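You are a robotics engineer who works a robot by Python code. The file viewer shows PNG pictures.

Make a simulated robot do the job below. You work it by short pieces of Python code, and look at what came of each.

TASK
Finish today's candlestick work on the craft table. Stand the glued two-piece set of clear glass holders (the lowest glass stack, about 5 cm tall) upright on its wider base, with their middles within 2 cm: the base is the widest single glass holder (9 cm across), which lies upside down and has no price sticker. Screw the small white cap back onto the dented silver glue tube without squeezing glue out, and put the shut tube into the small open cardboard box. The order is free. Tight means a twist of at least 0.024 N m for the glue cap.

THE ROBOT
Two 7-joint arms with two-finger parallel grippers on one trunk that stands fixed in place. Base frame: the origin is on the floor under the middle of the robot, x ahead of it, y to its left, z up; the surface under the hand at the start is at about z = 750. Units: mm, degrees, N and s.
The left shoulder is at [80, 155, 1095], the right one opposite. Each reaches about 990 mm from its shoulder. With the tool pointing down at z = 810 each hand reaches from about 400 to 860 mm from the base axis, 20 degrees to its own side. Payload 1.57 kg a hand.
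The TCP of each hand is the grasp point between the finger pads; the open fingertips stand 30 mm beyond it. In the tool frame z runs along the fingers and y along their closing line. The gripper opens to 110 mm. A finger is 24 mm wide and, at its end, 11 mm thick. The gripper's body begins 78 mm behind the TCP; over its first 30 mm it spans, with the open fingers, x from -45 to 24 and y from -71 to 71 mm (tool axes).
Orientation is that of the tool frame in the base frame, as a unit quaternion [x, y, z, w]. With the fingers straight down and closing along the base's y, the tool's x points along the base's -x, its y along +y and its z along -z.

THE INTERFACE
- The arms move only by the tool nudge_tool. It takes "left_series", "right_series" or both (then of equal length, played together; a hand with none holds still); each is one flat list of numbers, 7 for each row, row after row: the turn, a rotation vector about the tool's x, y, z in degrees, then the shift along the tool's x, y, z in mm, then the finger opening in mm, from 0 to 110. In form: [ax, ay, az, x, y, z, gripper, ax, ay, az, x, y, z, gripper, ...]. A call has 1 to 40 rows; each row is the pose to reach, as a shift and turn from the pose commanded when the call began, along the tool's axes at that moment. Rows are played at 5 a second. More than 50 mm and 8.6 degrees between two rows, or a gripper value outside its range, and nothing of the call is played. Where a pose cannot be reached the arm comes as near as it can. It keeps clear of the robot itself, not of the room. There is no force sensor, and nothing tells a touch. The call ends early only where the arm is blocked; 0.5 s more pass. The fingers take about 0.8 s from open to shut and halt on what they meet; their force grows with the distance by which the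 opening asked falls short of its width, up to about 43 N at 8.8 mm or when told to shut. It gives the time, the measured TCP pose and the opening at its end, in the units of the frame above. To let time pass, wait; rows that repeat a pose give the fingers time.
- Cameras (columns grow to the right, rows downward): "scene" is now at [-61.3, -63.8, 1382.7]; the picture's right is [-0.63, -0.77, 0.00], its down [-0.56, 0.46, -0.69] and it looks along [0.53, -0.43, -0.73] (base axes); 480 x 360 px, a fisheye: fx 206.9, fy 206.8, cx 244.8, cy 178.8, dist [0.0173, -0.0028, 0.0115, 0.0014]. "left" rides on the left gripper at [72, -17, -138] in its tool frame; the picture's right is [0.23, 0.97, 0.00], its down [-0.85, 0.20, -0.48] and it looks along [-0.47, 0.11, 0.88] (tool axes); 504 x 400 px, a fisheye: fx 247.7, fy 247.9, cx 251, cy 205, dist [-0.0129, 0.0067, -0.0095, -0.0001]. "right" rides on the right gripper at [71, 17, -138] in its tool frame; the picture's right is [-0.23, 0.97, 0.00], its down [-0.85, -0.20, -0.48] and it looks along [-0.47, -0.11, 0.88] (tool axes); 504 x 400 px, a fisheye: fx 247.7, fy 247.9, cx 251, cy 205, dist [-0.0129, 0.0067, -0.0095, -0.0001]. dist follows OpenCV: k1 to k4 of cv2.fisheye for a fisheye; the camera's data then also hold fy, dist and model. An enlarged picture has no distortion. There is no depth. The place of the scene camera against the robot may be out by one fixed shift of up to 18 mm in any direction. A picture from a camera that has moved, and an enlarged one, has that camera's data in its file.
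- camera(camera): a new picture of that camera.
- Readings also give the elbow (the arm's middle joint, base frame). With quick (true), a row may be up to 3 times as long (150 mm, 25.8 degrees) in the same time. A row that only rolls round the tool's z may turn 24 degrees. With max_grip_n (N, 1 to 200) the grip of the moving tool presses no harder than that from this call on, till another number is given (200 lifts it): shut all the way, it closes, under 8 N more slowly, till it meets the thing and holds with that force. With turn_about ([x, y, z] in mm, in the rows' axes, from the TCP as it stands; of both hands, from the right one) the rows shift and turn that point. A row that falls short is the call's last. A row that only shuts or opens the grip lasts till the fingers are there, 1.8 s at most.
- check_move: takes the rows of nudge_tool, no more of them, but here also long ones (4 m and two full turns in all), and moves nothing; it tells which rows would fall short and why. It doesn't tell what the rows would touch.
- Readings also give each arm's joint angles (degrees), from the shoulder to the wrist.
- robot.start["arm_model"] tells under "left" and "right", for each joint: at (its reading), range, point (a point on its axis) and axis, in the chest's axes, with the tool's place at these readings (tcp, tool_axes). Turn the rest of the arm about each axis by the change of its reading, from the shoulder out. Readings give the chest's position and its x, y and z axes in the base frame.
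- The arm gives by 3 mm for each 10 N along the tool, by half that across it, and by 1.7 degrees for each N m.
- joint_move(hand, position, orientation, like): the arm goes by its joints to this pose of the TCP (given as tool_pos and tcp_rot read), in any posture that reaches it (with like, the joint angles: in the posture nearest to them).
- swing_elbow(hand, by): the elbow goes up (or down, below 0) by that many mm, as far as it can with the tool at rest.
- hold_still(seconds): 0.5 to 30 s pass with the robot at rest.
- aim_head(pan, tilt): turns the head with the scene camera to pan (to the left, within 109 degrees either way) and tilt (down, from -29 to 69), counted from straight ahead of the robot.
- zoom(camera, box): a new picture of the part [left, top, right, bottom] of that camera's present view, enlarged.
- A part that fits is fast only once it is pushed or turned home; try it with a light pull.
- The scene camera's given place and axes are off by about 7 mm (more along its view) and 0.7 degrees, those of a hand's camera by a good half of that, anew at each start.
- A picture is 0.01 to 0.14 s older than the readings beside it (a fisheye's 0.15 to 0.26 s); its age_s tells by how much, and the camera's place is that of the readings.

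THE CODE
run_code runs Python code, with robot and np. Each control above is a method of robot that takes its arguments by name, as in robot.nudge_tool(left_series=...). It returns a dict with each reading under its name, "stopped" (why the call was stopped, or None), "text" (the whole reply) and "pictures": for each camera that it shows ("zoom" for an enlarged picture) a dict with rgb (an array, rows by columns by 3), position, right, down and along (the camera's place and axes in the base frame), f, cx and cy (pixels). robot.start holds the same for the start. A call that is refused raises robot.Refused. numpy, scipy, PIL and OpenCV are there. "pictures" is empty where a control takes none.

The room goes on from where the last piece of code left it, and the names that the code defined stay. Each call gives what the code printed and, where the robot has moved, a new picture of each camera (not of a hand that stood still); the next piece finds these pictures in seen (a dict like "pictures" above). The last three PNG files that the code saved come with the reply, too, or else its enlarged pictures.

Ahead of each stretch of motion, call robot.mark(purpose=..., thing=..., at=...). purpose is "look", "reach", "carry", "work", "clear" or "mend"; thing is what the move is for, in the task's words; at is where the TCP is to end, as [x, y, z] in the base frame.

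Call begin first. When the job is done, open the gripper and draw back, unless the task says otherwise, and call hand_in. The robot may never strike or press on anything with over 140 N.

Request:
begin()

```text
The code runs in /workdir/runs/start0.
time_s: 0.0
left_tool_pos: [507.9, -70.7, 1126.3]
left_tcp_rot: [0.0, 1.0, 0.001, -0.001]
left_finger_gap: 109.9
left_joint angles: [-35.2, 20.4, -4.2, 95.8, -6.9, 68.8, 34.0]
left_elbow: [221.6, 114.0, 1458.6]
right_tool_pos: [90.7, -598.6, 1087.3]
right_tcp_rot: [-0.001, 1.0, 0.0, -0.001]
right_finger_gap: 110.0
right_joint angles: [68.4, 3.3, -21.5, 107.3, 1.4, 60.5, -90.3]
right_elbow: [88.8, -276.7, 1471.7]
chest position: [83.3, -1.3, 1095.5]
chest axes: [[1.0, 0.0002, -0.002], [-0.0002, 1.0, 0.0013], [0.002, -0.0013, 1.0]]
head pan, tilt: [-39.3, 46.6]
at 0 s; pictures: scene, right, left
```

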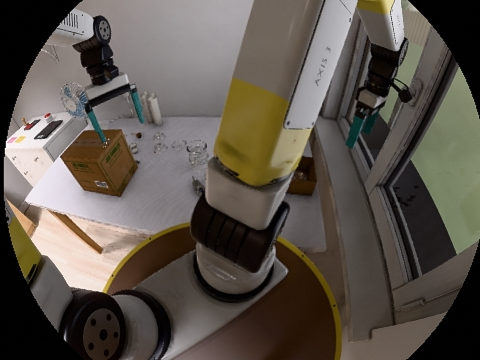

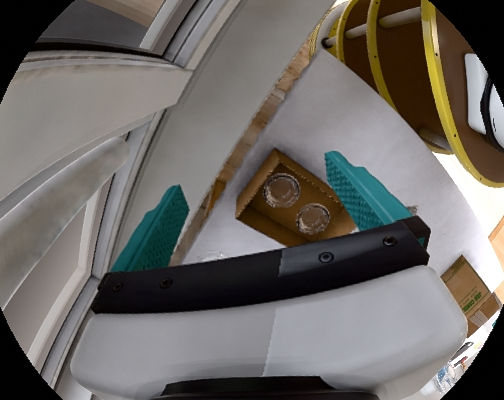

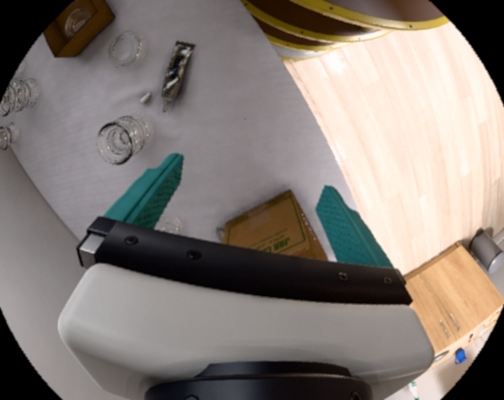

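```python
import json
print(robot.start.keys())
print(json.dumps(robot.start["arm_model"],default=lambda o:o.tolist()))
for k,v in robot.start['pictures'].items():
    print(k,{a:b for a,b in v.items() if a!='rgb'})
z1=robot.zoom(camera='left',box=[80,10,230,180])
z2=robot.zoom(camera='scene',box=[110,100,230,210])
z3=robot.zoom(camera='right',box=[180,130,380,290])
print(z1['text'])
```

```text
dict_keys(['stopped', 'text', 'time_s', 'left_tool_pos', 'left_tcp_rot', 'left_finger_gap', 'left_joint angles', 'left_elbow', 'right_tool_pos', 'right_tcp_rot', 'right_finger_gap', 'right_joint angles', 'right_elbow', 'chest position', 'chest axes', 'head pan, tilt', 'pictures', 'arm_model'])
{"left": {"at": [-35.23, 20.37, -4.19, 95.77, -6.86, 68.76, 34.0], "range": [[-129.0, 129.0], [-84.0, 118.0], [-147.0, 147.0], [2.0, 147.0], [-164.0, 164.0], [-115.0, 115.0], [-172.0, 172.0]], "point": [[-1.9, 132.3, -148.0], [-2.2, 156.4, 0.1], [31.0, 150.8, 112.8], [139.6, 117.4, 365.7], [239.7, 55.4, 361.4], [422.7, -68.0, 276.5], [422.9, -68.1, 206.5]], "axis": [[-0.002, 0.1606, 0.987], [0.5771, 0.8062, -0.13], [-0.2824, 0.0477, -0.9581], [0.5196, 0.8472, -0.111], [-0.7739, 0.5217, 0.359], [0.5591, 0.8291, 0.0004], [-0.0031, 0.0016, 1.0]], "slides": [false, false, false, false, false, false, false], "tcp": [423.5, -68.4, 33.5], "tool_axes": [[-1.0, -0.0001, -0.0031], [-0.0001, 1.0, -0.0016], [0.0031, -0.0016, -1.0]]}, "right": {"at": [68.36, 3.26, -21.45, 107.27, 1.38, 60.51, -90.27], "range": [[-129.0, 129.0], [-84.0, 118.0], [-147.0, 147.0], [2.0, 147.0], [-164.0, 164.0], [-115.0, 115.0], [-172.0, 172.0]], "point": [[-1.9, -129.9, -147.6], [-2.2, -153.6, 0.5], [0.0, -178.3, 115.5], [5.4, -273.6, 375.8], [5.8, -389.5, 354.7], [5.2, -595.5, 238.6], [5.4, -595.6, 168.6]], "axis": [[0.002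, 0.158, -0.9874], [0.9294, 0.3641, 0.0601], [0.019, -0.21, 0.9775], [0.9998, 0.0071, -0.0179], [-0.0027, -0.8712, -0.4909], [1.0, -0.0047, 0.003], [0.003, -0.0016, -1.0]], "slides": [false, false, false, false, false, false, false], "tcp": [5.9, -595.9, -4.4], "tool_axes": [[-1.0, 0.0, -0.003], [0.0, 1.0, -0.0016], [0.003, -0.0016, -1.0]]}}
scene {'position': array([ -61.3,  -63.8, 1382.7]), 'right': array([-6.330e-01, -7.741e-01,  3.000e-04]), 'down': array([-0.5641,  0.4611, -0.685 ]), 'along': array([ 0.5301, -0.4338, -0.7286]), 'f': 206.9, 'cx': 244.8, 'cy': 178.8, 'fy': 206.8, 'dist': array([ 0.0173, -0.0028,  0.0115,  0.0014]), 'model': 'fisheye', 'age_s': 0.186}
right {'position': array([  18.6, -581.7, 1225.7]), 'right': array([ 0.2267,  0.974 , -0.0014]), 'down': array([ 0.8555, -0.1985,  0.4781]), 'along': array([ 0.4654, -0.1096, -0.8783]), 'f': 247.7, 'cx': 251.0, 'cy': 205.0, 'fy': 247.9, 'dist': array([-0.0129,  0.0067, -0.0095, -0.0001]), 'model': 'fisheye', 'age_s': 0.185}
left {'position': array([ 437. ,  -86.3, 1265.4]), 'right': array([-0.2273,  0.9739,  0.0013]), 'down': array([0.8559, 0.1991, 0.4772]), 'along': array([ 0.4645,  0.1096, -0.8788]), 'f': 247.7, 'cx': 251.0, 'cy': 205.0, 'fy': 247.9, 'dist': array([-0.0129,  0.0067, -0.0095, -0.0001]), 'model': 'fisheye', 'age_s': 0.188}
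1.61 times; it has an f, cx and cy of its own
at 0 s; pictures: 002_zoom.png, 003_zoom.png, 004_zoom.png
```

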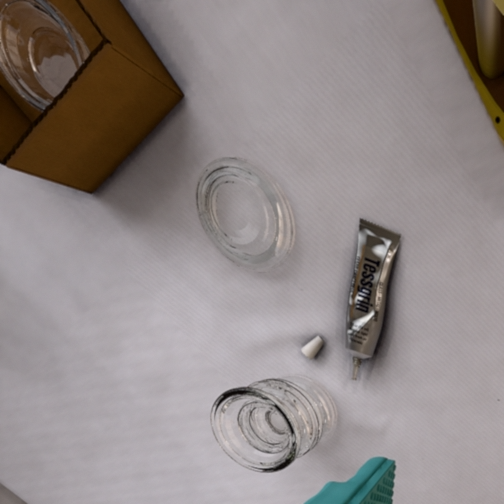

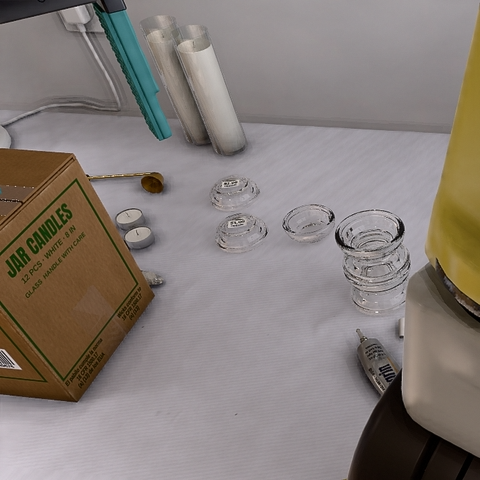

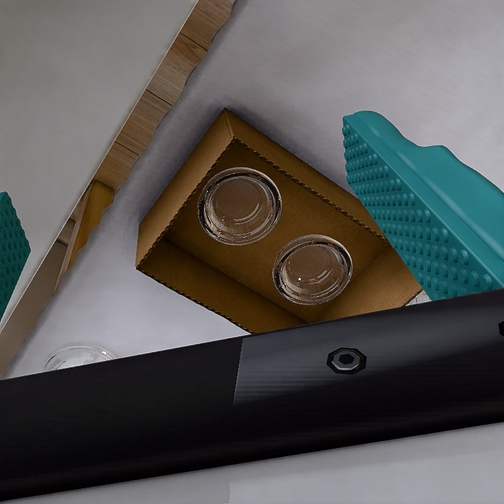

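```python
import cv2
from PIL import Image
from scipy.spatial.transform import Rotation as Rot
np.set_printoptions(precision=3,suppress=True)
def ray(p,u,v):
    fy=p.get('fy',p['f'])
    x=(u-p['cx'])/p['f']; y=(v-p['cy'])/fy
    if p.get('model')=='fisheye':
        k=p['dist']; td=np.hypot(x,y); t=td
        for _ in range(20):
            t=td/(1+k[0]*t**2+k[1]*t**4+k[2]*t**6+k[3]*t**8)
        s=np.sin(t)/max(td,1e-9); d=np.array([x*s,y*s,np.cos(t)])
    else:
        d=np.array([x,y,1.]); d/=np.linalg.norm(d)
    return d[0]*np.array(p['right'])+d[1]*np.array(p['down'])+d[2]*np.array(p['along'])
def hit(p,u,v,z):
    d=ray(p,u,v); o=np.array(p['position']); return o+d*(z-o[2])/d[2]
def proj(p,P):
    P=np.atleast_2d(np.array(P,float))-np.array(p['position'])
    X=P@np.array(p['right']);Y=P@np.array(p['down']);Z=P@np.array(p['along'])
    fy=p.get('fy',p['f'])
    if p.get('model')=='fisheye':
        k=p['dist'];r=np.hypot(X,Y);t=np.arctan2(r,Z);td=t*(1+k[0]*t**2+k[1]*t**4+k[2]*t**6+k[3]*t**8)
        s=td/np.maximum(r,1e-9)
        return np.c_[p['cx']+p['f']*X*s,p['cy']+fy*Y*s].squeeze()
    return np.c_[p['cx']+p['f']*X/Z,p['cy']+fy*Y/Z].squeeze()
def tri(*obs):
    A=np.zeros((3,3));b=np.zeros(3);L=[]
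    for p,u,v in obs:
        d=ray(p,u,v);d/=np.linalg.norm(d);M=np.eye(3)-np.outer(d,d);A+=M;b+=M@np.array(p['position']);L.append((M,np.array(p['position'])))
    X=np.linalg.solve(A,b);return X,[round(float(np.linalg.norm(M@(X-o))),1) for M,o in L]
def zoom(cam,box):
    return robot.zoom(camera=cam,box=[int(round(b)) for b in box])['pictures']['zoom']
Z1=z1['pictures']['zoom'];Z2=z2['pictures']['zoom'];Z3=z3['pictures']['zoom']
print({a:b for a,b in Z1.items() if a!='rgb'})
Z4=zoom('left',[0,60,80,160])
Z5=zoom('left',[130,30,215,120])
Z6=zoom('scene',[280,120,350,200])
for n,(u,v) in dict(base=(250,218),cap=(313,347),tip=(355,378),tail=(380,226),tall=(300,413),boxc=(184,97),boxc2=(92,192)).items(): print(n,hit(Z1,u,v,755))
```

```text
{'position': array([ 437. ,  -86.3, 1265.4]), 'right': array([-0.227,  0.974,  0.001]), 'down': array([0.856, 0.199, 0.477]), 'along': array([ 0.465,  0.11 , -0.879]), 'f': 398.2, 'cx': 507.7, 'cy': 544.1, 'age_s': 0.188}
base [ 401.113 -360.986  755.   ]
cap [ 506.534 -299.099  755.   ]
tip [ 529.128 -250.501  755.   ]
tail [ 377.742 -232.797  755.   ]
tall [ 585.341 -314.734  755.   ]
boxc [ 324.608 -412.819  755.   ]
boxc2 [ 415.432 -510.872  755.   ]
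at 0 s; pictures: 005_zoom.png, 006_zoom.png, 007_zoom.png
```

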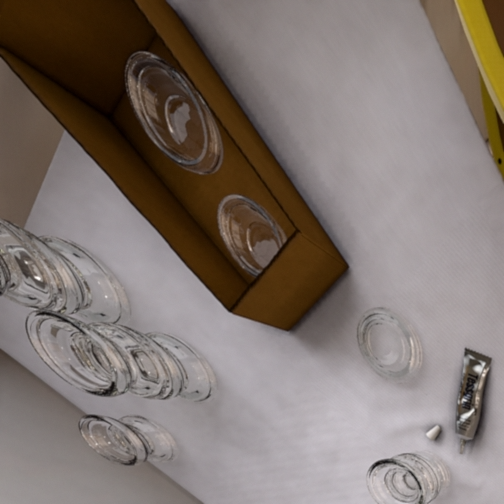

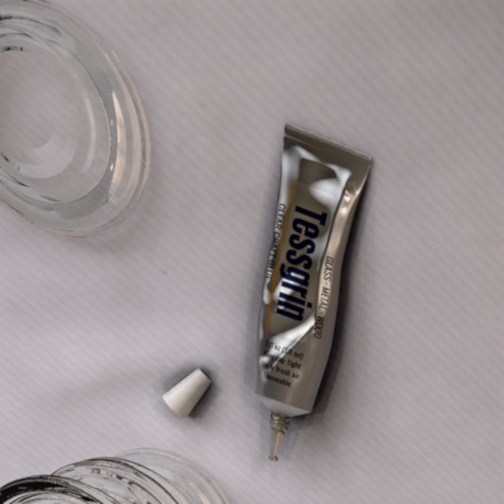

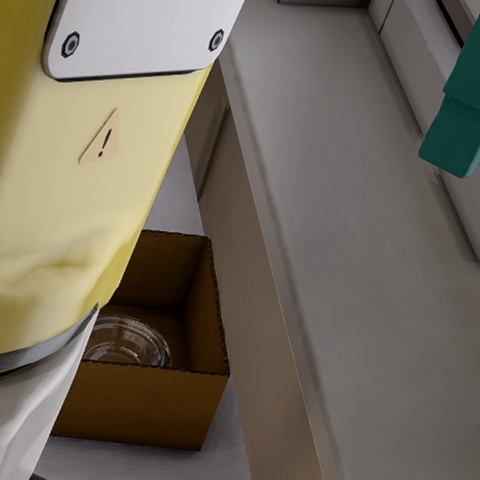

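```python
def zoomc(cam,u,v,s): return zoom(cam,[u-s/2,v-s/2,u+s/2,v+s/2])
Z7=zoom('left',[0,112,40,160])
Z8=zoom('left',[90,105,160,175])
Z9=zoom('scene',[170,130,225,200])
for z in (Z7,Z8,Z9): print(z['f'],z['cx'],z['cy'])
for n,(u,v) in dict(a=(100,285),b=(185,365),c=(150,440),d=(425,478)).items(): print(n,hit(Z4,u,v,752))
```

```text
731.6 1369.4 597.6
1153.5 950.9 620.7
1339.2 561.7 336.2
a [ 422.295 -759.793  752.   ]
b [ 498.204 -683.206  752.   ]
c [ 633.815 -790.959  752.   ]
d [ 590.407 -316.942  752.   ]
at 0 s; pictures: 008_zoom.png, 009_zoom.png, 010_zoom.png
```

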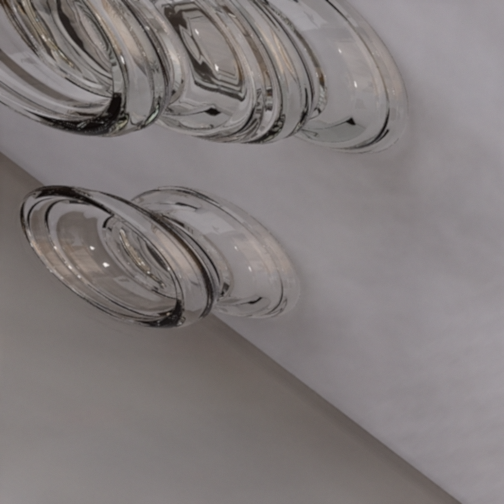

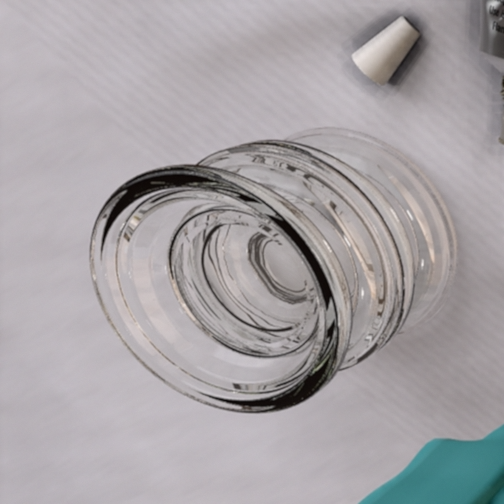

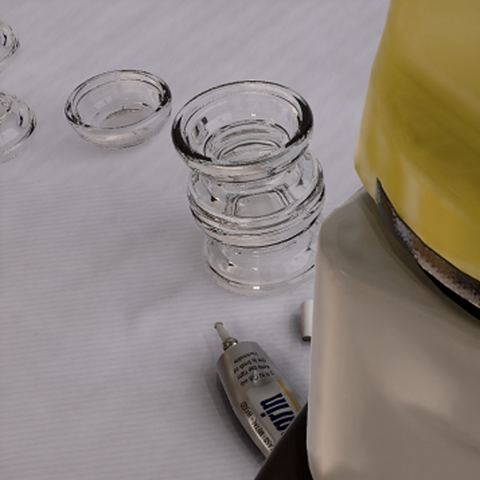

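```python
print('tip',tri((Z9,219,326),(Z5,273,459)))
print('tall top',tri((Z9,242,124),(Z8,216,288)))
print('box corner bottom (left/right)',hit(Z4,347,267,750),hit(Z4,290,329,750))
for z in (750,820,830,840,850):
    print(z,'L',hit(Z4,298,232,z),hit(Z4,231,310,z),'R',hit(Z3,236,136,z),hit(Z3,137,267,z),hit(Z3,424,289,z),'S',hit(Z6,229,374,z),hit(Z6,209,237,z))
print('floor corner',hit(Z3,225,107,750),hit(Z6,203,451,750),tri((Z3,225,107),(Z6,203,451)),tri((Z3,236,136),(Z6,229,374)),tri((Z3,137,267),(Z6,209,237)))
for z in (750,780,800,810,820): print(z,hit(Z7,215,252,z),hit(Z7,115,256,z))
Z10=zoomc('left',146,98,30)
Z11=zoomc('left',126,49,60)
Z12=zoomc('right',210,255,60)
```

```text
tip (array([ 528.953, -257.659,  766.712]), [9.3, 9.3])
tall top (array([ 584.311, -325.234,  857.931]), [9.9, 9.9])
box corner bottom (left/right) [ 323.322 -418.674  750.   ] [ 412.993 -512.395  750.   ]
750 L [ 303.253 -476.908  750.   ] [ 409.433 -591.178  750.   ] R [ 183.26  -560.421  750.   ] [ 295.696 -681.205  750.   ] [ 388.334 -399.449  750.   ] S [ 187.963 -667.274  750.   ] [ 297.981 -786.206  750.   ]
820 L [ 321.418 -423.857  820.   ] [ 413.177 -522.607  820.   ] R [ 159.03  -563.553  820.   ] [ 254.921 -666.562  820.   ] [ 333.927 -426.267  820.   ] S [ 160.385 -600.507  820.   ] [ 258.232 -706.281  820.   ]
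830 L [ 324.013 -416.278  830.   ] [ 413.712 -512.811  830.   ] R [ 155.569 -564.     830.   ] [ 249.096 -664.471  830.   ] [ 326.154 -430.098  830.   ] S [ 156.445 -590.969  830.   ] [ 252.553 -694.863  830.   ]
840 L [ 326.608 -408.7    840.   ] [ 414.247 -503.015  840.   ] R [ 152.108 -564.447  840.   ] [ 243.271 -662.379  840.   ] [ 318.382 -433.93   840.   ] S [ 152.506 -581.431  840.   ] [ 246.875 -683.445  840.   ]
850 L [ 329.203 -401.121  850.   ] [ 414.782 -493.219  850.   ] R [ 148.646 -564.895  850.   ] [ 237.446 -660.287  850.   ] [ 310.609 -437.761  850.   ] S [ 148.566 -571.893  850.   ] [ 241.196 -672.028  850.   ]
floor corner [ 155.385 -565.265  750.   ] [ 153.484 -590.791  750.   ] (array([ 145.158, -566.399,  779.628]), [1.6, 1.6]) (array([ 145.999, -565.222,  857.05 ]), [0.2, 0.2]) (array([ 232.829, -658.126,  861.297]), [1.7, 1.7])
750 [ 632.133 -794.999  750.   ] [ 649.254 -858.207  750.   ]
780 [ 620.775 -753.748  780.   ] [ 636.899 -813.277  780.   ]
800 [ 613.203 -726.247  800.   ] [ 628.663 -783.323  800.   ]
810 [ 609.417 -712.496  810.   ] [ 624.545 -768.346  810.   ]
820 [ 605.631 -698.746  820.   ] [ 620.427 -753.369  820.   ]
at 0 s; pictures: 011_zoom.png, 012_zoom.png, 013_zoom.png
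```

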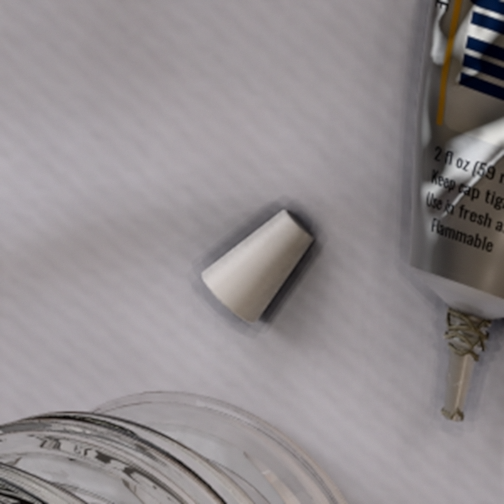

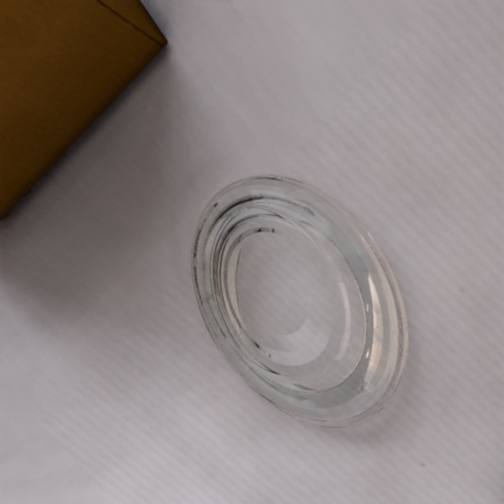

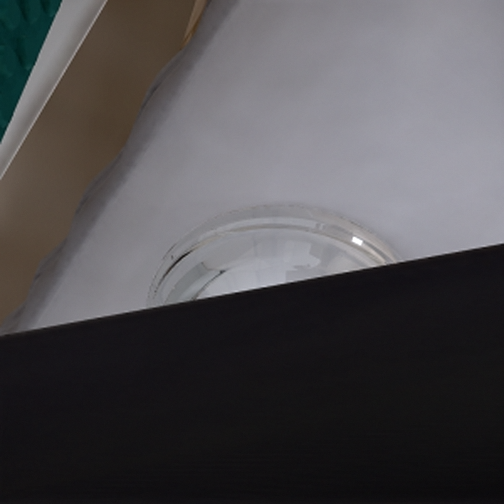

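```python
AM=robot.start['arm_model']; CP=np.array(robot.start['chest position']); CA=np.array(robot.start['chest axes']).T
def fk(h,q,pts=False):
    m=AM[h]; R=np.eye(3); t=np.zeros(3); P=[];A=[]
    for i in range(7):
        a=np.array(m['axis'][i]); a=a/np.linalg.norm(a); p=np.array(m['point'][i])
        P.append(CA@(R@p+t)+CP); A.append(CA@R@a)
        Ri=Rot.from_rotvec(a*np.radians(q[i]-m['at'][i])).as_matrix()
        t=R@(p-Ri@p)+t; R=R@Ri
    T=CA@(R@np.array(m['tcp'])+t)+CP; RT=CA@R@np.array(m['tool_axes']).T
    return (T,RT,np.array(P),np.array(A)) if pts else (T,RT)
def ik(h,T,R,q0,it=60):
    q=np.array(q0,float); rg=np.array(AM[h]['range'])
    for _ in range(it):
        t,r,P,A=fk(h,q,True)
        e=np.r_[T-t,200*Rot.from_matrix(R@r.T).as_rotvec()]
        if np.linalg.norm(e)<0.05: break
        J=np.vstack([np.cross(A,t-P).T,200*A.T])
        w=np.ones(7)
        for k in range(3):
            Jw=J*w; dq=w*(Jw.T@np.linalg.solve(Jw@Jw.T+25*np.eye(6),e))
            bad=((q>=rg[:,1]-1.01)&(dq>0))|((q<=rg[:,0]+1.01)&(dq<0))
            if not bad.any(): break
            w[bad]=0
        dq=np.degrees(dq); dq*=min(1,15/max(np.abs(dq).max(),1e-9))
        q=np.clip(q+dq,rg[:,0]+1,rg[:,1]-1)
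    return q,np.linalg.norm(e)
for h in('left','right'):
    print(fk(h,robot.start[h+'_joint angles'])[0],robot.start[h+'_tool_pos'])
# cap and tube
a=hit(Z10,300,225,756);b=hit(Z10,229,299,759);print('cap',a,b,np.linalg.norm(a-b),np.degrees(np.arctan2(*(b-a)[1::-1])))
print('dia',np.linalg.norm(hit(Z10,203,277,759)-hit(Z10,256,321,759)),np.linalg.norm(hit(Z10,287,210,756)-hit(Z10,313,240,756)))
for n,(u,v,z) in dict(tip=(273,461,765),thr_top=(279,431,765),neck=(281,414,765),shL=(254,393,765),shR=(312,409,765),tailL=(285,124,755),tailR=(373,155,755),midL=(264,290,760),midR=(337,305,760)).items(): print(n,hit(Z5,u,v,z))
print('table far edge',hit(Z7,0,150,750),hit(Z7,470,504,750),hit(Z4,62,130,750),hit(Z4,27,222,750))
for z in (850,880,900,920): print(z,hit(Z4,78,354,z))
print('b base',hit(Z4,183,366,750),'a base',hit(Z4,88,282,750))
```

```text
[ 506.824  -69.108 1127.598] [507.9, -70.7, 1126.3]
[  88.712 -597.045 1089.862] [90.7, -598.6, 1087.3]
cap [ 495.39  -289.166  756.   ] [ 515.365 -304.624  759.   ] 25.43552154912805 -37.73341295903096
dia 14.323332687134798 8.028885797056706
tip [ 529.878 -248.358  765.   ]
thr_top [ 513.466 -245.869  765.   ]
neck [ 504.568 -245.24   765.   ]
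shL [ 497.42  -260.021  765.   ]
shR [ 498.207 -228.882  765.   ]
tailL [ 375.98  -253.214  755.   ]
tailR [ 378.317 -210.395  755.   ]
midL [ 447.957 -258.488  760.   ]
midR [ 446.074 -221.003  760.   ]
table far edge [ 597.925 -892.508  750.   ] [ 784.321 -695.696  750.   ] [ 278.565 -727.971  750.   ] [ 374.472 -820.151  750.   ]
850 [ 504.454 -695.158  850.   ]
880 [ 499.583 -651.187  880.   ]
900 [ 496.335 -621.872  900.   ]
920 [ 493.087 -592.558  920.   ]
b base [ 500.613 -689.185  750.   ] a base [ 422.523 -777.092  750.   ]
at 0 s; pictures: none, as the robot has not moved
```

```python
def Rq(q): return Rot.from_quat(q).as_matrix()
def unit(v): v=np.array(v,float); return v/np.linalg.norm(v)
def frame(z,x):
    z=unit(z); x=np.array(x,float); x=unit(x-z*(x@z)); return np.c_[x,np.cross(z,x),z]
def dirv(az,el=0):
    a,e=np.radians([az,el]); return np.array([np.cos(a)*np.cos(e),np.sin(a)*np.cos(e),np.sin(e)])
UP=np.array([0,0,1.])
CMD={h:(np.array(robot.start[h+'_tool_pos'],float),Rq(robot.start[h+'_tcp_rot'])) for h in('left','right')}
GR={'left':110,'right':110}
last=robot.start
def rows(h,poses):
    T0,R0=CMD[h]; out=[]; prev=np.zeros(3)
    for T,R,g in poses:
        rv=Rot.from_matrix(R0.T@R).as_rotvec(degrees=True); n=np.linalg.norm(rv)
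        if n>1e-6:
            c=[rv*(n+360*k)/n for k in(-1,0,1)]; rv=min(c,key=lambda v:np.linalg.norm(v-prev))
        prev=rv
        out+=list(rv)+list(R0.T@(np.array(T)-T0))+[float(g)]
    return [round(float(v),3) for v in out]
def check(h,poses):
    r=robot.check_move(**{h+'_series':rows(h,poses)}); print(r['text']); return r
def follow(h,poses,q0,n=12):
    T0,R0=CMD[h]; q=np.array(q0,float)
    for T,R,g in poses:
        rv=Rot.from_matrix(R0.T@R).as_rotvec(); em=0
        for s in np.linspace(0,1,n+1)[1:]:
            q,e=ik(h,T0+(np.array(T)-T0)*s,R0@Rot.from_rotvec(rv*s).as_matrix(),q); em=max(em,e)
        print(np.round(T),np.round(q),round(em,1),'elbow',np.round(fk(h,q,True)[2][3])); T0,R0=np.array(T),R
    return q
for z in(760,775): print(hit(Z3,240,205,z),hit(Z3,313,270,z))
P=[([250,-480,1070],frame(-UP,dirv(120)),110),([380,-350,1020],frame(-UP,dirv(55)),110),([470,-243,930],frame(-UP,dirv(-6)),110),([470,-243,785],frame(dirv(-6,-83),dirv(-6)),110),([470,-243,860],frame(dirv(-6,-83),dirv(-6)),110),([520,-150,980],frame(dirv(60),UP),110),([300,-550,950],frame(-UP,dirv(42)),110)]
follow('right',P,last['right_joint angles']); check('right',P)
```

```text
[ 246.136 -568.609  760.   ] [ 332.639 -510.071  760.   ]
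[ 238.808 -569.03   775.   ] [ 322.524 -512.378  775.   ]
[ 250 -480 1070] [ 55.  -5.  -4. 122.  -6.  55.   4.] 0.0 elbow [  83. -225. 1484.]
[ 380 -350 1020] [ 44.   2.  15. 128. -12.  46. 104.] 0.0 elbow [ 124. -244. 1477.]
[ 470 -243  930] [-13.  22. -28. 126.   2.  32. 171.] 0.0 elbow [ 258. -188. 1446.]
[ 470 -243  785] [  4.  40. -13. 132.  10.   0. 162.] 0.0 elbow [ 359. -226. 1366.]
[ 470 -243  860] [ -5.  29. -21. 133.   9.  11. 164.] 0.0 elbow [ 301. -202. 1420.]
[ 520 -150  980] [ 95. 103.  84. 128. -38.  28. 108.] 0.0 elbow [  88. -518.  942.]
[ 300 -550  950] [116.  42.  79. 115. -56.  62. 126.] 0.0 elbow [  -3. -453. 1339.]
every row is in reach
at 0 s; pictures: scene
```

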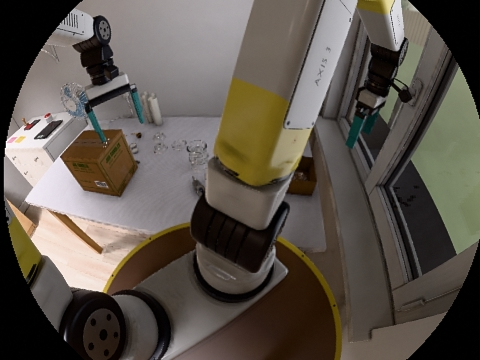

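```python
from PIL import ImageDraw
def pose(r,h): return np.array(r[h+'_tool_pos'],float),Rq(r[h+'_tcp_rot'])
def draw(p,pts,name,lines=None,scale=1):
    im=Image.fromarray(np.array(p['rgb'],np.uint8))
    if scale!=1: im=im.resize((im.width*scale,im.height*scale),Image.BICUBIC)
    d=ImageDraw.Draw(im)
    for P in pts:
        u,v=(proj(p,P)+0.5)*scale-0.5; d.line([u-4,v,u+4,v],fill=(255,0,0)); d.line([u,v-4,u,v+4],fill=(255,0,0))
    for L in lines or []:
        uv=(proj(p,L)+0.5)*scale-0.5; d.line([tuple(x) for x in uv],fill=(255,255,0))
    im.save(name)
T,R=pose(robot.start,'left')
F={}
F['l1']=zoom('left',[110,140,200,230]);F['l2']=zoom('left',[300,175,390,265])
for k,s in(('l1',-1),('l2',1)):
    L=[np.array([T+R@np.array(c) for c in[(12,55*s,-40),(12,55*s,30),(-12,55*s,30),(-12,55*s,-40)]])]
    draw(F[k],[T+R@np.array([12,66*s,30])],k+'.png',L)
zs=zoom('scene',[70,70,160,160]); Image.fromarray(zs['rgb']).save('s.png')
S0=robot.start['pictures']['scene'];L0=robot.start['pictures']['left'];R0p=robot.start['pictures']['right']
for z in(880,900,920,940): print(z,hit(S0,121,130,z),hit(S0,100,164,z),hit(S0,61,156,z),hit(L0,290,189,z),hit(L0,222,222,z))
print(hit(S0,120,196,750),hit(S0,137,165,750))
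```

```text
880 [977.622 -86.873 880.   ] [767.521  64.994 880.   ] [1040.036  278.014  880.   ] [594.831  20.255 880.   ] [687.711 -82.388 880.   ]
900 [936.288 -85.955 900.   ] [734.547  59.87  900.   ] [996.219 264.415 900.   ] [586.64   14.725 900.   ] [674.701 -82.591 900.   ]
920 [894.954 -85.037 920.   ] [701.572  54.746 920.   ] [952.402 250.816 920.   ] [578.45    9.196 920.   ] [661.69  -82.794 920.   ]
940 [853.621 -84.119 940.   ] [668.597  49.621 940.   ] [908.586 237.217 940.   ] [570.259   3.666 940.   ] [648.68  -82.997 940.   ]
[664.6    47.791 750.   ] [808.771 -87.18  750.   ]
at 0 s; pictures: l1.png, l2.png, s.png
```

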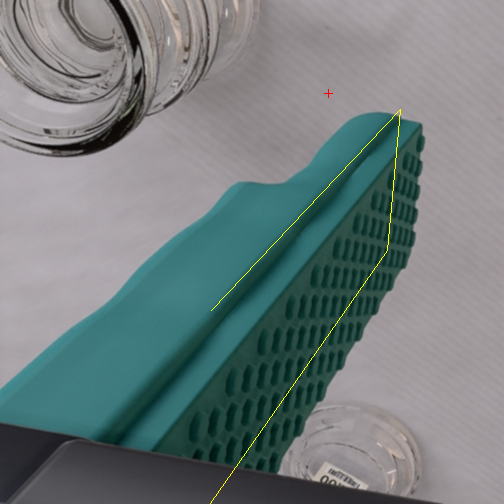

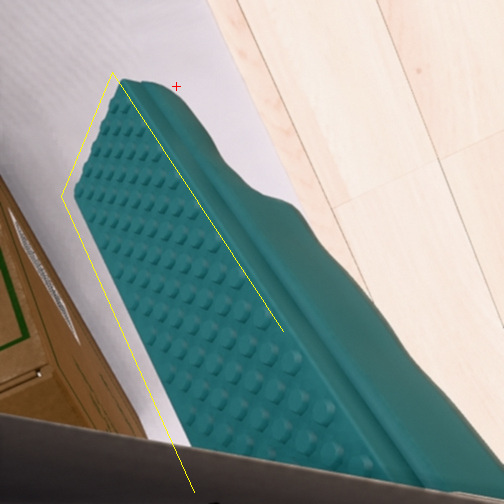

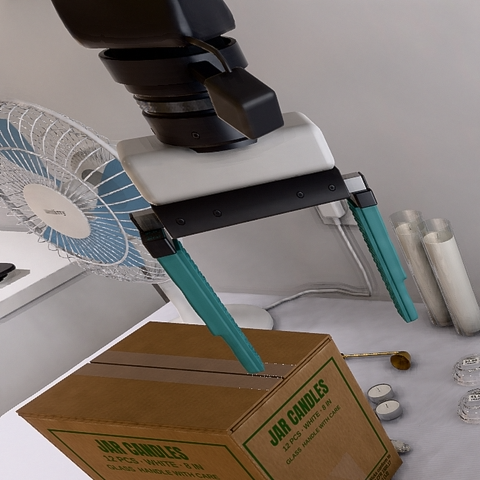

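```python
zs2=zoom('scene',[325,50,425,160]); Image.fromarray(zs2['rgb']).save('s2.png')
def circ(c,r,ax=UP,n=49):
    ax=unit(ax); u=unit(np.cross(ax,[0.3,0.5,0.1])); v=np.cross(ax,u); t=np.linspace(0,2*np.pi,n)
    return np.array(c)+r*(np.outer(np.cos(t),u)+np.outer(np.sin(t),v))
def fitcirc(p,uv,z):
    P=np.array([hit(p,u,v,z)[:2] for u,v in uv]); A=np.c_[2*P,np.ones(len(P))]; s=np.linalg.lstsq(A,(P**2).sum(1),rcond=None)[0]
    r=np.sqrt(s[2]+s[0]**2+s[1]**2); return s[:2],round(r,1),round(np.std(np.linalg.norm(P-s[:2],axis=1)),2)
top=[(89,255),(110,195),(180,165),(270,195),(335,265),(352,330),(325,392),(260,413),(170,385),(110,320)]
for z in(840,850,860): print(z,fitcirc(Z8,top,z))
print('bottom',fitcirc(Z8,[(290,138),(330,127),(390,145),(435,190),(458,255),(445,305),(420,327)],753))
print('base',fitcirc(Z11,[(270,175),(330,195),(385,260),(409,340),(395,400),(340,428)],753))
print('c bottom',fitcirc(Z7,[(135,197),(170,186),(230,207),(280,250),(300,290),(275,316),(235,314)],753))
for z in(795,800,805):print('c top',fitcirc(Z7,[(21,215),(50,186),(110,192),(180,235),(218,285),(200,320),(150,326),(80,300),(35,255)],z))
```

```text
840 (array([ 591.008, -321.805]), np.float64(44.9), np.float64(0.57))
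850 (array([ 587.388, -316.269]), np.float64(43.9), np.float64(0.55))
860 (array([ 583.768, -310.733]), np.float64(42.8), np.float64(0.54))
bottom (array([ 583.669, -313.146]), np.float64(43.1), np.float64(0.28))
base (array([ 401.833, -364.099]), np.float64(46.4), np.float64(0.65))
c bottom (array([ 632.028, -789.047]), np.float64(39.6), np.float64(1.88))
c top (array([ 632.63 , -788.944]), np.float64(43.7), np.float64(3.95))
c top (array([ 630.551, -781.476]), np.float64(43.2), np.float64(3.9))
c top (array([ 628.471, -774.007]), np.float64(42.8), np.float64(3.86))
at 0 s; pictures: s2.png
```

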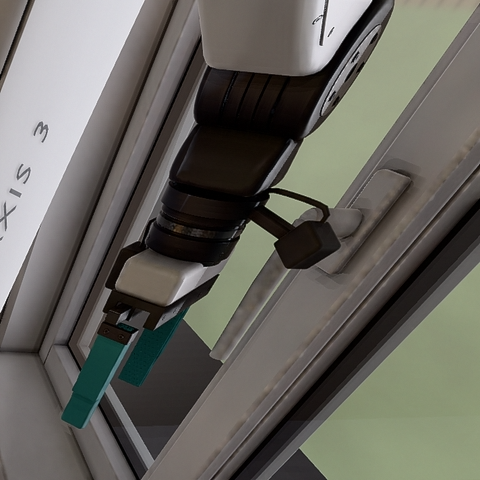

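```python
from scipy.ndimage import gaussian_filter1d
def path(h,wps,n=None,vmax=46,wmax=8.0,smooth=0.5,ease=True,start=None):
    T0,R0=CMD[h] if start is None else start[:2]; g0=GR[h] if start is None else start[2]
    Ts=[T0];Qs=[Rot.from_matrix(R0).as_quat()];Gs=[g0]
    for T,R,g in wps:
        T=np.array(T,float); rv=Rot.from_matrix(R0.T@R).as_rotvec()
        c=max(np.linalg.norm(T-T0)/vmax,np.degrees(np.linalg.norm(rv))/wmax,0.05); m=max(2,int(c*20))
        for s in np.linspace(0,1,m+1)[1:]:
            Ts.append(T0+(T-T0)*s); q=Rot.from_matrix(R0@Rot.from_rotvec(rv*s).as_matrix()).as_quat()
            Qs.append(q if q@Qs[-1]>0 else -q); Gs.append(g0+(g-g0)*s)
        T0,R0,g0=T,R,g
    X=np.c_[Ts,Qs,Gs]
    if smooth and len(wps)>1:
        k=min(len(X)-1,int(smooth*20*4)); Xp=np.r_[2*X[0]-X[k:0:-1],X,2*X[-1]-X[-2:-k-2:-1]]
        Xs=gaussian_filter1d(Xp,smooth*20,axis=0)[k:-k]; Xs[0]=X[0];Xs[-1]=X[-1];X=Xs
    Rs=Rot.from_quat(X[:,3:7]); c=np.r_[0,np.cumsum(np.maximum(np.maximum(np.linalg.norm(np.diff(X[:,:3],axis=0),axis=1)/vmax,np.degrees((Rs[:-1].inv()*Rs[1:]).magnitude())/wmax),1e-6))]
    nmin=int(np.ceil(c[-1]+(1.0 if ease else 0)))
    n=max(n or 0,nmin,1); w=np.ones(n)
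    if ease and n>=2: w[0]=w[-1]=0.5
    s=np.cumsum(w)/w.sum()*c[-1]; Y=np.array([np.interp(s,c,X[:,i]) for i in range(8)]).T
    return [(y[:3],Rot.from_quat(y[3:7]).as_matrix(),float(np.clip(y[7],0,110))) for y in Y]
LOG=[]
def go(left=None,right=None,**kw):
    global last
    a={};n=max(len(left or []),len(right or []));PP={}
    for h,p in(('left',left),('right',right)):
        if p: p=list(p)+[p[-1]]*(n-len(p)); PP[h]=p; a[h+'_series']=rows(h,p)
    r=robot.nudge_tool(**a,**kw); last=r; LOG.append(r)
    print('rows',n,'t',r['time_s'],'stopped',r['stopped'])
    for h,p in PP.items():
        CMD[h]=(np.array(p[-1][0],float),p[-1][1]); GR[h]=p[-1][2]; T,R=pose(r,h)
        print(h,T,'err',T-CMD[h][0],Rot.from_matrix(R@CMD[h][1].T).as_rotvec(degrees=True),'gap',r[h+'_finger_gap'],'q',r[h+'_joint angles'],'elbow',r[h+'_elbow'])
    if r['stopped']: print(r['text'])
    return r
def both(wl,wr,**kw):
    n=max(len(path('left',wl,**kw)),len(path('right',wr,**kw)))
    return path('left',wl,n=n,**kw),path('right',wr,n=n,**kw)
hz=-37.7
Rcap=frame(dirv(hz,-83),-dirv(hz))
Tcap=np.array([515.4,-304.6,757.2])-Rcap@np.array([-10,0,26])
print(Tcap)
Tpre=Tcap-Rcap[:,2]*95
pl,pr=both([(Tpre+[0,15,60],Rcap,40),(Tpre,Rcap,36)],[([200,-535,1080],frame(-UP,dirv(120)),90),([300,-470,1060],frame(-UP,dirv(60)),70)])
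print(robot.check_move(left_series=rows('left',pl),right_series=rows('right',pr))['text'])
robot.mark(purpose='reach',thing='small white cap',at=[float(v) for v in Tcap])
r=go(pl,pr)
```

```text
[ 505.04  -296.593  781.788]
every row is in reach
rows 17 t 5.2 stopped None
left [ 494.4 -289.7  874.9] err [-1.479 -0.187 -1.179] [-0.175 -0.093 -0.191] gap 36.0 q [-44.9, 52.2, 3.6, 90.8, -16.8, 37.8, 22.1] elbow [312.9, -46.3, 1340.5]
right [ 297.5 -470.7 1062. ] err [-2.5 -0.7  2. ] [ 0.115 -0.199 -0.254] gap 70.1 q [49.4, -1.8, -2.7, 120.8, -6.8, 53.6, 71.8] elbow [97.0, -234.4, 1479.4]
at 5 s; pictures: scene, right, left
```

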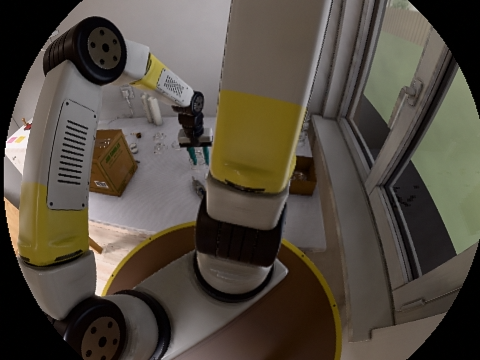

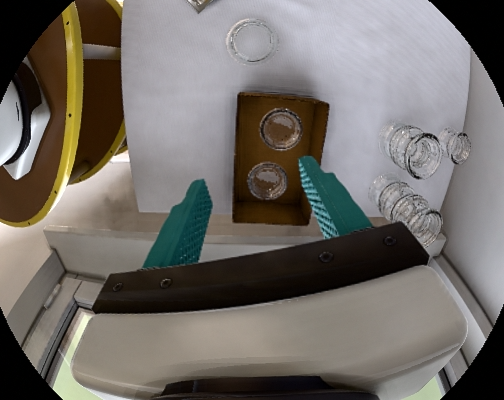

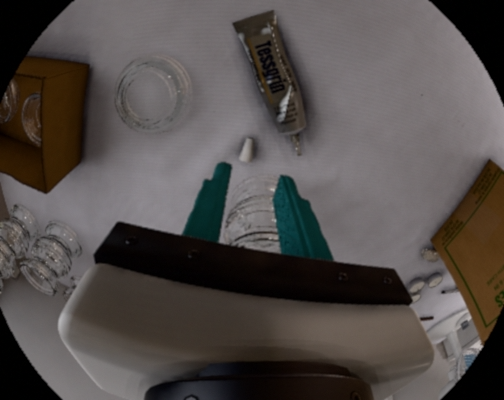

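```python
P1=dict(seen); r1=last
A1=zoom('left',[215,125,305,205]);A2=zoom('left',[215,0,330,165]);A3=zoom('left',[230,130,266,168])
```

```text
at 5 s; pictures: 023_zoom.png, 024_zoom.png, 025_zoom.png
```

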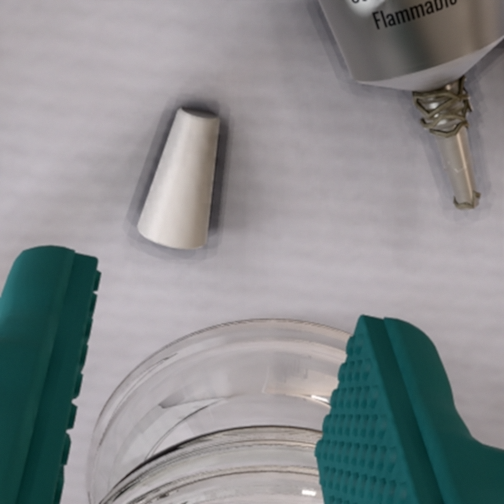

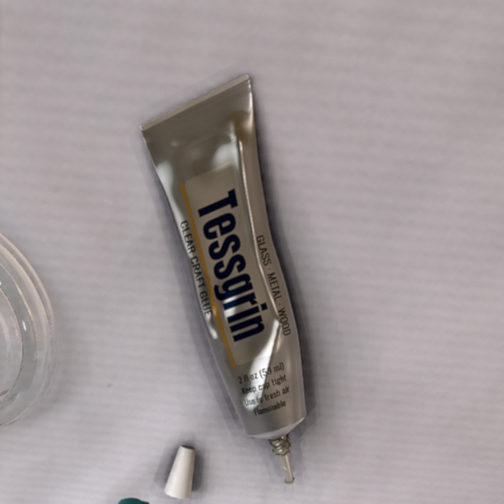

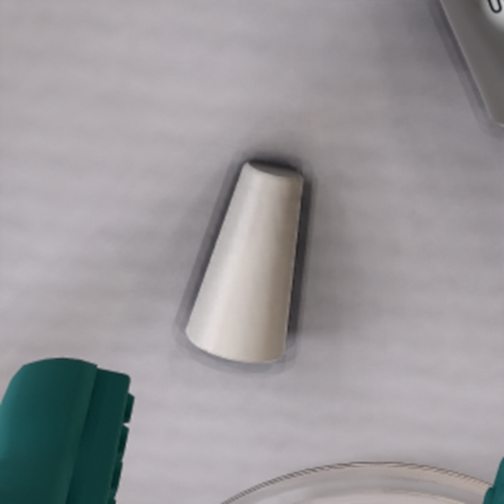

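```python
B1=zoom('right',[215,80,345,235]);B2=zoom('right',[365,110,480,250]);B3=zoom('right',[215,10,290,75])
```

```text
at 5 s; pictures: 026_zoom.png, 027_zoom.png, 028_zoom.png
```

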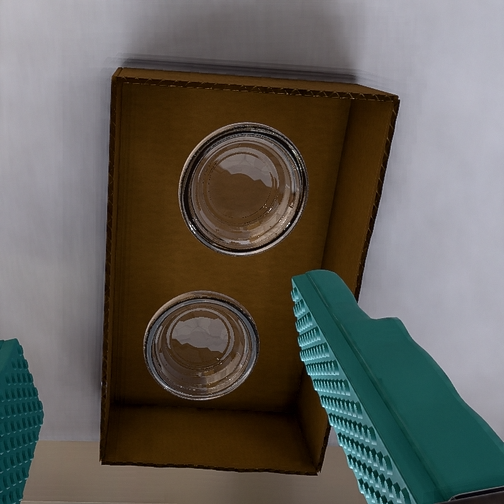

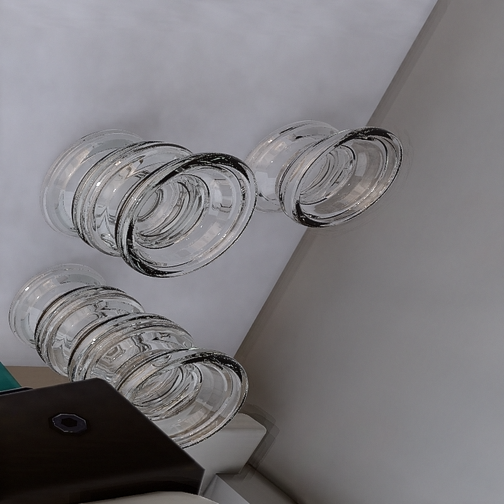

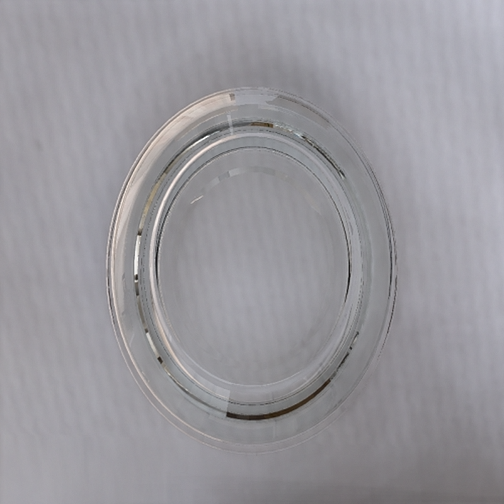

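```python
A4=zoomc('left',285,165,60);A5=zoomc('left',255,22,52);A6=zoomc('left',222,175,40)
```

```text
Traceback (most recent call last):
  File "code12", line 2, in <module>
    A4=zoomc('left',285,165,60);A5=zoomc('left',255,22,52);A6=zoomc('left',222,175,40)
                                   ~~~~~^^^^^^^^^^^^^^^^^^
  File "code3", line 2, in zoomc
    def zoomc(cam,u,v,s): return zoom(cam,[u-s/2,v-s/2,u+s/2,v+s/2])
                                 ~~~~^^^^^^^^^^^^^^^^^^^^^^^^^^^^^^^
  File "code2", line 34, in zoom
    return robot.zoom(camera=cam,box=[int(round(b)) for b in box])['pictures']['zoom']
           ~~~~~~~~~~^^^^^^^^^^^^^^^^^^^^^^^^^^^^^^^^^^^^^^^^^^^^^
Refused: -4 is not a number from 0 to 400
at 5 s; pictures: 029_zoom.png
```

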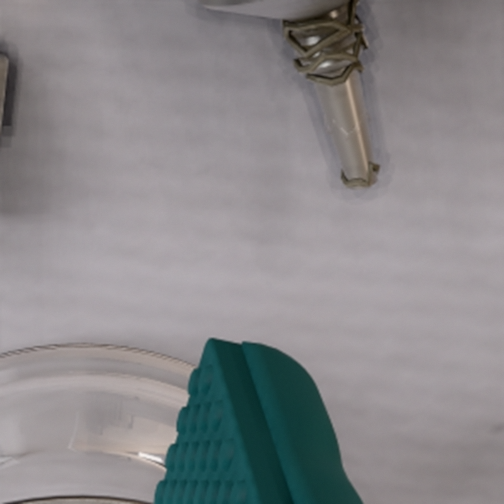

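```python
B4=zoomc('right',200,195,45);B5=zoomc('right',308,175,50);B6=zoom('right',[180,0,225,25])
```

```text
at 5 s; pictures: 030_zoom.png, 031_zoom.png, 032_zoom.png
```

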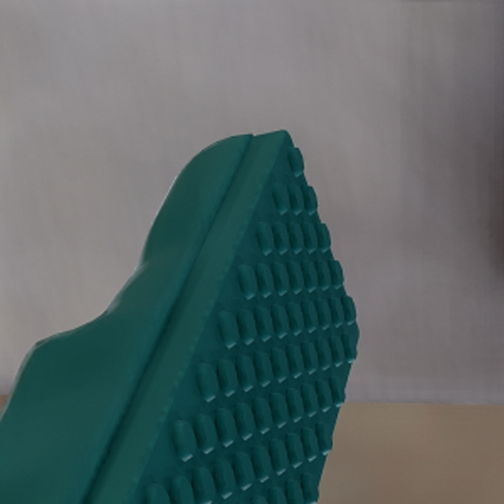

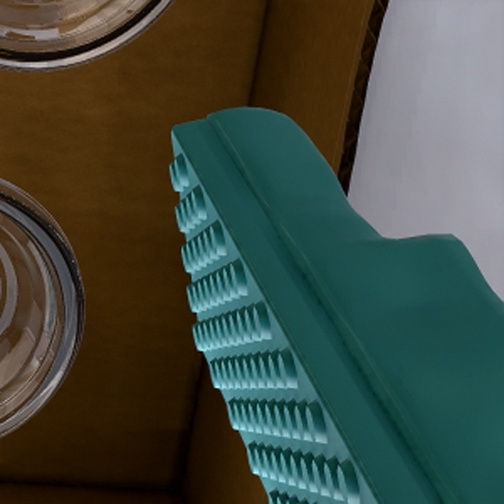

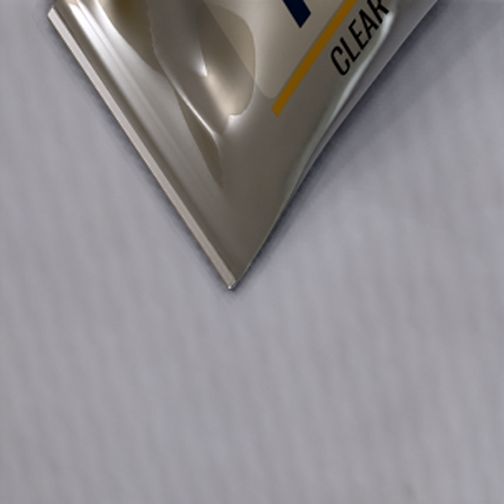

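```python
A5=zoom('left',[225,0,285,50]);A7=zoom('left',[10,45,105,200]);C1=zoom('scene',[175,135,225,205])
```

```text
at 5 s; pictures: 033_zoom.png, 034_zoom.png, 035_zoom.png
```

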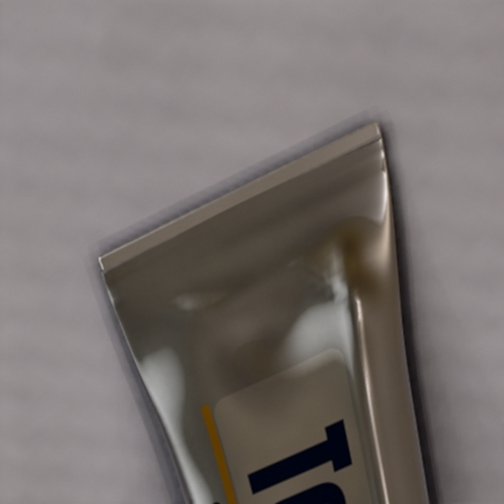

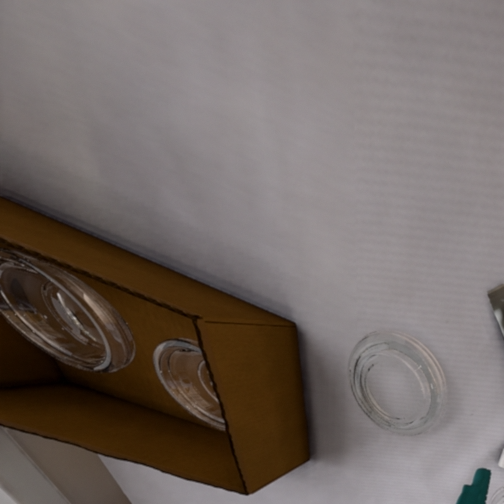

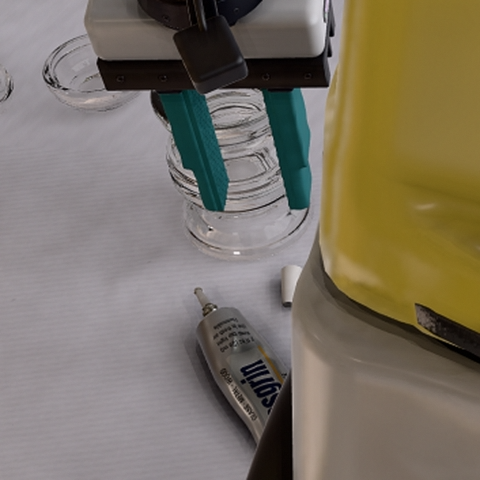

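```python
from scipy.optimize import least_squares
CAL={c:np.zeros(6) for c in('left','right','scene')}
def corr(p,cam,cal=None):
    x=CAL[cam] if cal is None else cal
    M=np.c_[p['right'],p['down'],p['along']]; U,_,V=np.linalg.svd(M); M=U@V
    M2=M@Rot.from_rotvec(np.radians(x[3:6])).as_matrix(); q=dict(p)
    q['position']=np.array(p['position'])+M@x[:3]; q['right'],q['down'],q['along']=M2.T; return q
OBS=[];FO=[]
def ob(cam,p,**k):
    for n,(u,v) in k.items(): OBS.append((cam,p,n,u,v))
def fo(cam,p,r,h,s,x,u,v): FO.append((cam,p,pose(r,h),r[h+'_finger_gap'],s,x,u,v))
r0=robot.start
ob('left',Z5,tailL=(285,124),tailR=(373,155),stripe=(293,180))
ob('left',Z10,tip=(453,416),capN=(300,225),capW=(229,299))
ob('left',Z1,c1=(107,41),c2=(2,163),c1b=(184,97),c2b=(92,192))
ob('left',A5,tailL=(99,258),tailR=(378,123),stripe=(206,406))
ob('left',A4,tip=(360,181)); ob('left',A3,capN=(275,169),capW=(236,342))
ob('left',A7,c1=(197,318),c2=(248,494),c1b=(297,323),c2b=(310,459))
ob('right',B6,tailL=(231,288),tailR=(49,12),stripe=(275,112))
ob('right',B1,c1=(112,76),c2=(399,97),c3=(101,463),c4=(319,473),c1b=(120,67))
ob('right',Z3,c3=(236,136),c4=(137,267),c3b=(225,107))
ob('scene',Z6,c3=(229,374),c4=(209,237),c3b=(203,451)); ob('scene',Z9,tip=(219,325)); ob('scene',C1,tip=(198,290),capN=(287,303))
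fo('left',F['l1'],r0,'left',-1,12,420,123);fo('left',F['l2'],r0,'left',1,12,122,79);fo('left',F['l2'],r0,'left',1,-12,76,190)
fo('left',A4,r1,'left',1,12,210,338);fo('left',A3,r1,'left',-1,12,130,376);fo('left',A1,r1,'left',1,-12,319,440)
fo('right',B4,r1,'right',-1,12,287,130);fo('right',B5,r1,'right',1,12,172,126);fo('right',B4,r1,'right',-1,-12,357,325)
fo('scene',C1,r1,'left',1,12,223,212);fo('scene',C1,r1,'left',-1,12,290,208)
fo('scene',zs,r0,'left',1,12,265,371);fo('scene',zs,r0,'left',-1,12,406,322)
PT={};FP=np.zeros(3)
def BA(show=True,table=('c1b','c2b','c3b')):
    global FP
    names=sorted({o[2] for o in OBS}); cams=['left','right','scene']
    views=sorted({(o[0],)+tuple(np.round(o[1]['position'],1)) for o in OBS if o[0]!='scene'}); vi={v:i for i,v in enumerate(views)}
    X0=[PT[n] if n in PT else tri(*[(corr(p,c),u,v) for c,p,m,u,v in OBS if m==n])[0] for n in names]
    x0=np.r_[np.concatenate([CAL[c] for c in cams]),FP,750,np.zeros(6*len(views)),np.ravel(X0)]; k0=22+6*len(views)
    def res(x):
        cal={c:x[6*i:6*i+6] for i,c in enumerate(cams)}; fp=x[18:21]; V=x[22:k0].reshape(-1,6); X=dict(zip(names,x[k0:].reshape(-1,3))); out=[]
        for c,p,n,u,v in OBS:
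            dv=V[vi[(c,)+tuple(np.round(p['position'],1))]] if c!='scene' else 0
            out+=list((proj(corr(p,c,cal[c]+dv),X[n])-[u,v])/(1.0+p['f']/1500))
        for c,p,(T,R),g,s,xx,u,v in FO:
            out+=list((proj(corr(p,c,cal[c]),T+R@np.array([xx+np.sign(xx)*fp[0],s*(g/2+fp[1]),30+fp[2]]))-[u,v])/((1.0+p['f']/1500)*(1 if xx>0 and c!='scene' else 2)))
        for c in cams: out+=list(cal[c]/(np.array([2.5]*3+[.3]*3) if c!='scene' else np.array([10]*3+[.5]*3)))
        out+=list((fp-[0,0.5,0])/[.6,.6,.4]); out+=list((V/([.4]*3+[.08]*3)).ravel())
        out+=[(X[n][2]-x[21])/0.5 for n in table]+[(x[21]-750)/5]
        return np.array(out)
    s=least_squares(res,x0,loss='soft_l1',f_scale=2); x=s.x; sd=np.sqrt(np.diag(np.linalg.inv(s.jac.T@s.jac)))
    for i,c in enumerate(cams): CAL[c]=x[6*i:6*i+6]; print(c,CAL[c],sd[6*i:6*i+6])
    FP=x[18:21]; print('fp',FP,'table',x[21],sd[21],'cost',s.cost)
    for i,n in enumerate(names):
        PT[n]=x[k0+3*i:k0+3*i+3]
        if show: print(n,np.round(PT[n],1),np.round(sd[k0+3*i:k0+3*i+3],1))
    rr=res(x)[:2*(len(OBS)+len(FO))].reshape(-1,2)
    print('big',[(i,(OBS[i][0],OBS[i][2]) if i<len(OBS) else 'finger',np.round(e,1)) for i,e in enumerate(rr) if np.abs(e).max()>1.5])
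BA()
```

```text
left [-2.314 -0.252 -4.889 -0.24  -0.156  0.364] [0.571 0.61  0.987 0.166 0.166 0.121]
right [-2.438  1.606 -1.499 -0.335 -0.068  0.221] [0.545 0.612 1.101 0.171 0.155 0.13 ]
scene [-9.922  2.9    8.945 -0.514 -0.225 -0.01 ] [5.438 4.155 1.814 0.303 0.361 0.173]
fp [-1.017  0.624  0.073] table 748.5360873818596 1.8955798860680608 cost 29.045472934476464
c1 [ 319.6 -419.8  828.2] [0.8 0.9 1.7]
c1b [ 319.9 -419.4  748.5] [0.9 0.9 1.9]
c2 [ 412.6 -521.5  828.3] [0.8 1.3 1.9]
c2b [ 412.7 -520.4  748.5] [1.2 1.9 2. ]
c3 [ 159.1 -567.9  829.8] [0.9 1.  2. ]
c3b [ 158.  -569.4  748.6] [1.4 1.4 1.9]
c4 [ 253.  -669.   829.1] [1.  1.3 2.2]
capN [ 494.9 -295.   750.9] [0.9 0.9 2.2]
capW [ 515.5 -311.2  752.7] [1.  1.  2.4]
stripe [ 395.6 -251.3  752.5] [0.7 0.6 1.9]
tailL [ 373.  -258.2  747.5] [0.7 0.6 1.9]
tailR [ 377.5 -215.6  747.8] [0.8 0.7 2.2]
tip [ 528.9 -252.8  764.2] [1.  0.7 1.8]
big [(1, ('left', 'tailR'), array([-1.6,  1.2])), (38, 'finger', array([-0.1, -2.1])), (42, 'finger', array([-0.2,  3.1]))]
at 5 s; pictures: none, as the robot has not moved
```

```python
cz8=corr(Z8,'left')
print('bottom',fitcirc(cz8,[(290,138),(330,127),(390,145),(435,190),(458,255),(445,305),(420,327)],751))
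for z in(840,850,860): print(z,fitcirc(cz8,top,z))
def sync(h):
    # make the tracked command agree with the reading (free air, at rest)
    CMD[h]=pose(last,h)
sync('left');sync('right')
Rcap=frame(dirv(-38.2,-83),-dirv(-38.2))
Tcap=PT['capW']+[0,0,1.0]-Rcap@np.array([-8.5,0,26])
print(Tcap)
r=go(path('left',[(Tcap-Rcap[:,2]*24,Rcap,30)]))
r2=last
D1=zoomc('left',246,180,80)
print(proj(corr(D1,'left'),[PT['capN'],PT['capW'],PT['tip']]))
D2=zoom('left',[270,80,370,200])
C2=zoom('scene',[175,140,225,205])
```

```text
bottom (array([ 583.944, -319.009]), np.float64(43.7), np.float64(0.29))
840 (array([ 590.691, -327.468]), np.float64(45.4), np.float64(0.53))
850 (array([ 587.068, -321.92 ]), np.float64(44.4), np.float64(0.52))
860 (array([ 583.444, -316.372]), np.float64(43.3), np.float64(0.51))
[ 506.354 -304.052  778.512]
rows 3 t 6.5 stopped None
left [ 507.  -302.2  803.4] err [2.945 0.043 1.067] [0.191 0.265 0.313] gap 29.7 q [-45.0, 61.5, 2.5, 85.7, -17.3, 33.9, 22.4] elbow [336.1, -76.4, 1287.1]
[[323.326  79.957]
 [277.94  257.368]
 [734.802 221.133]]
at 6 s; pictures: scene, left, 037_zoom.png, 038_zoom.png, 039_zoom.png
```

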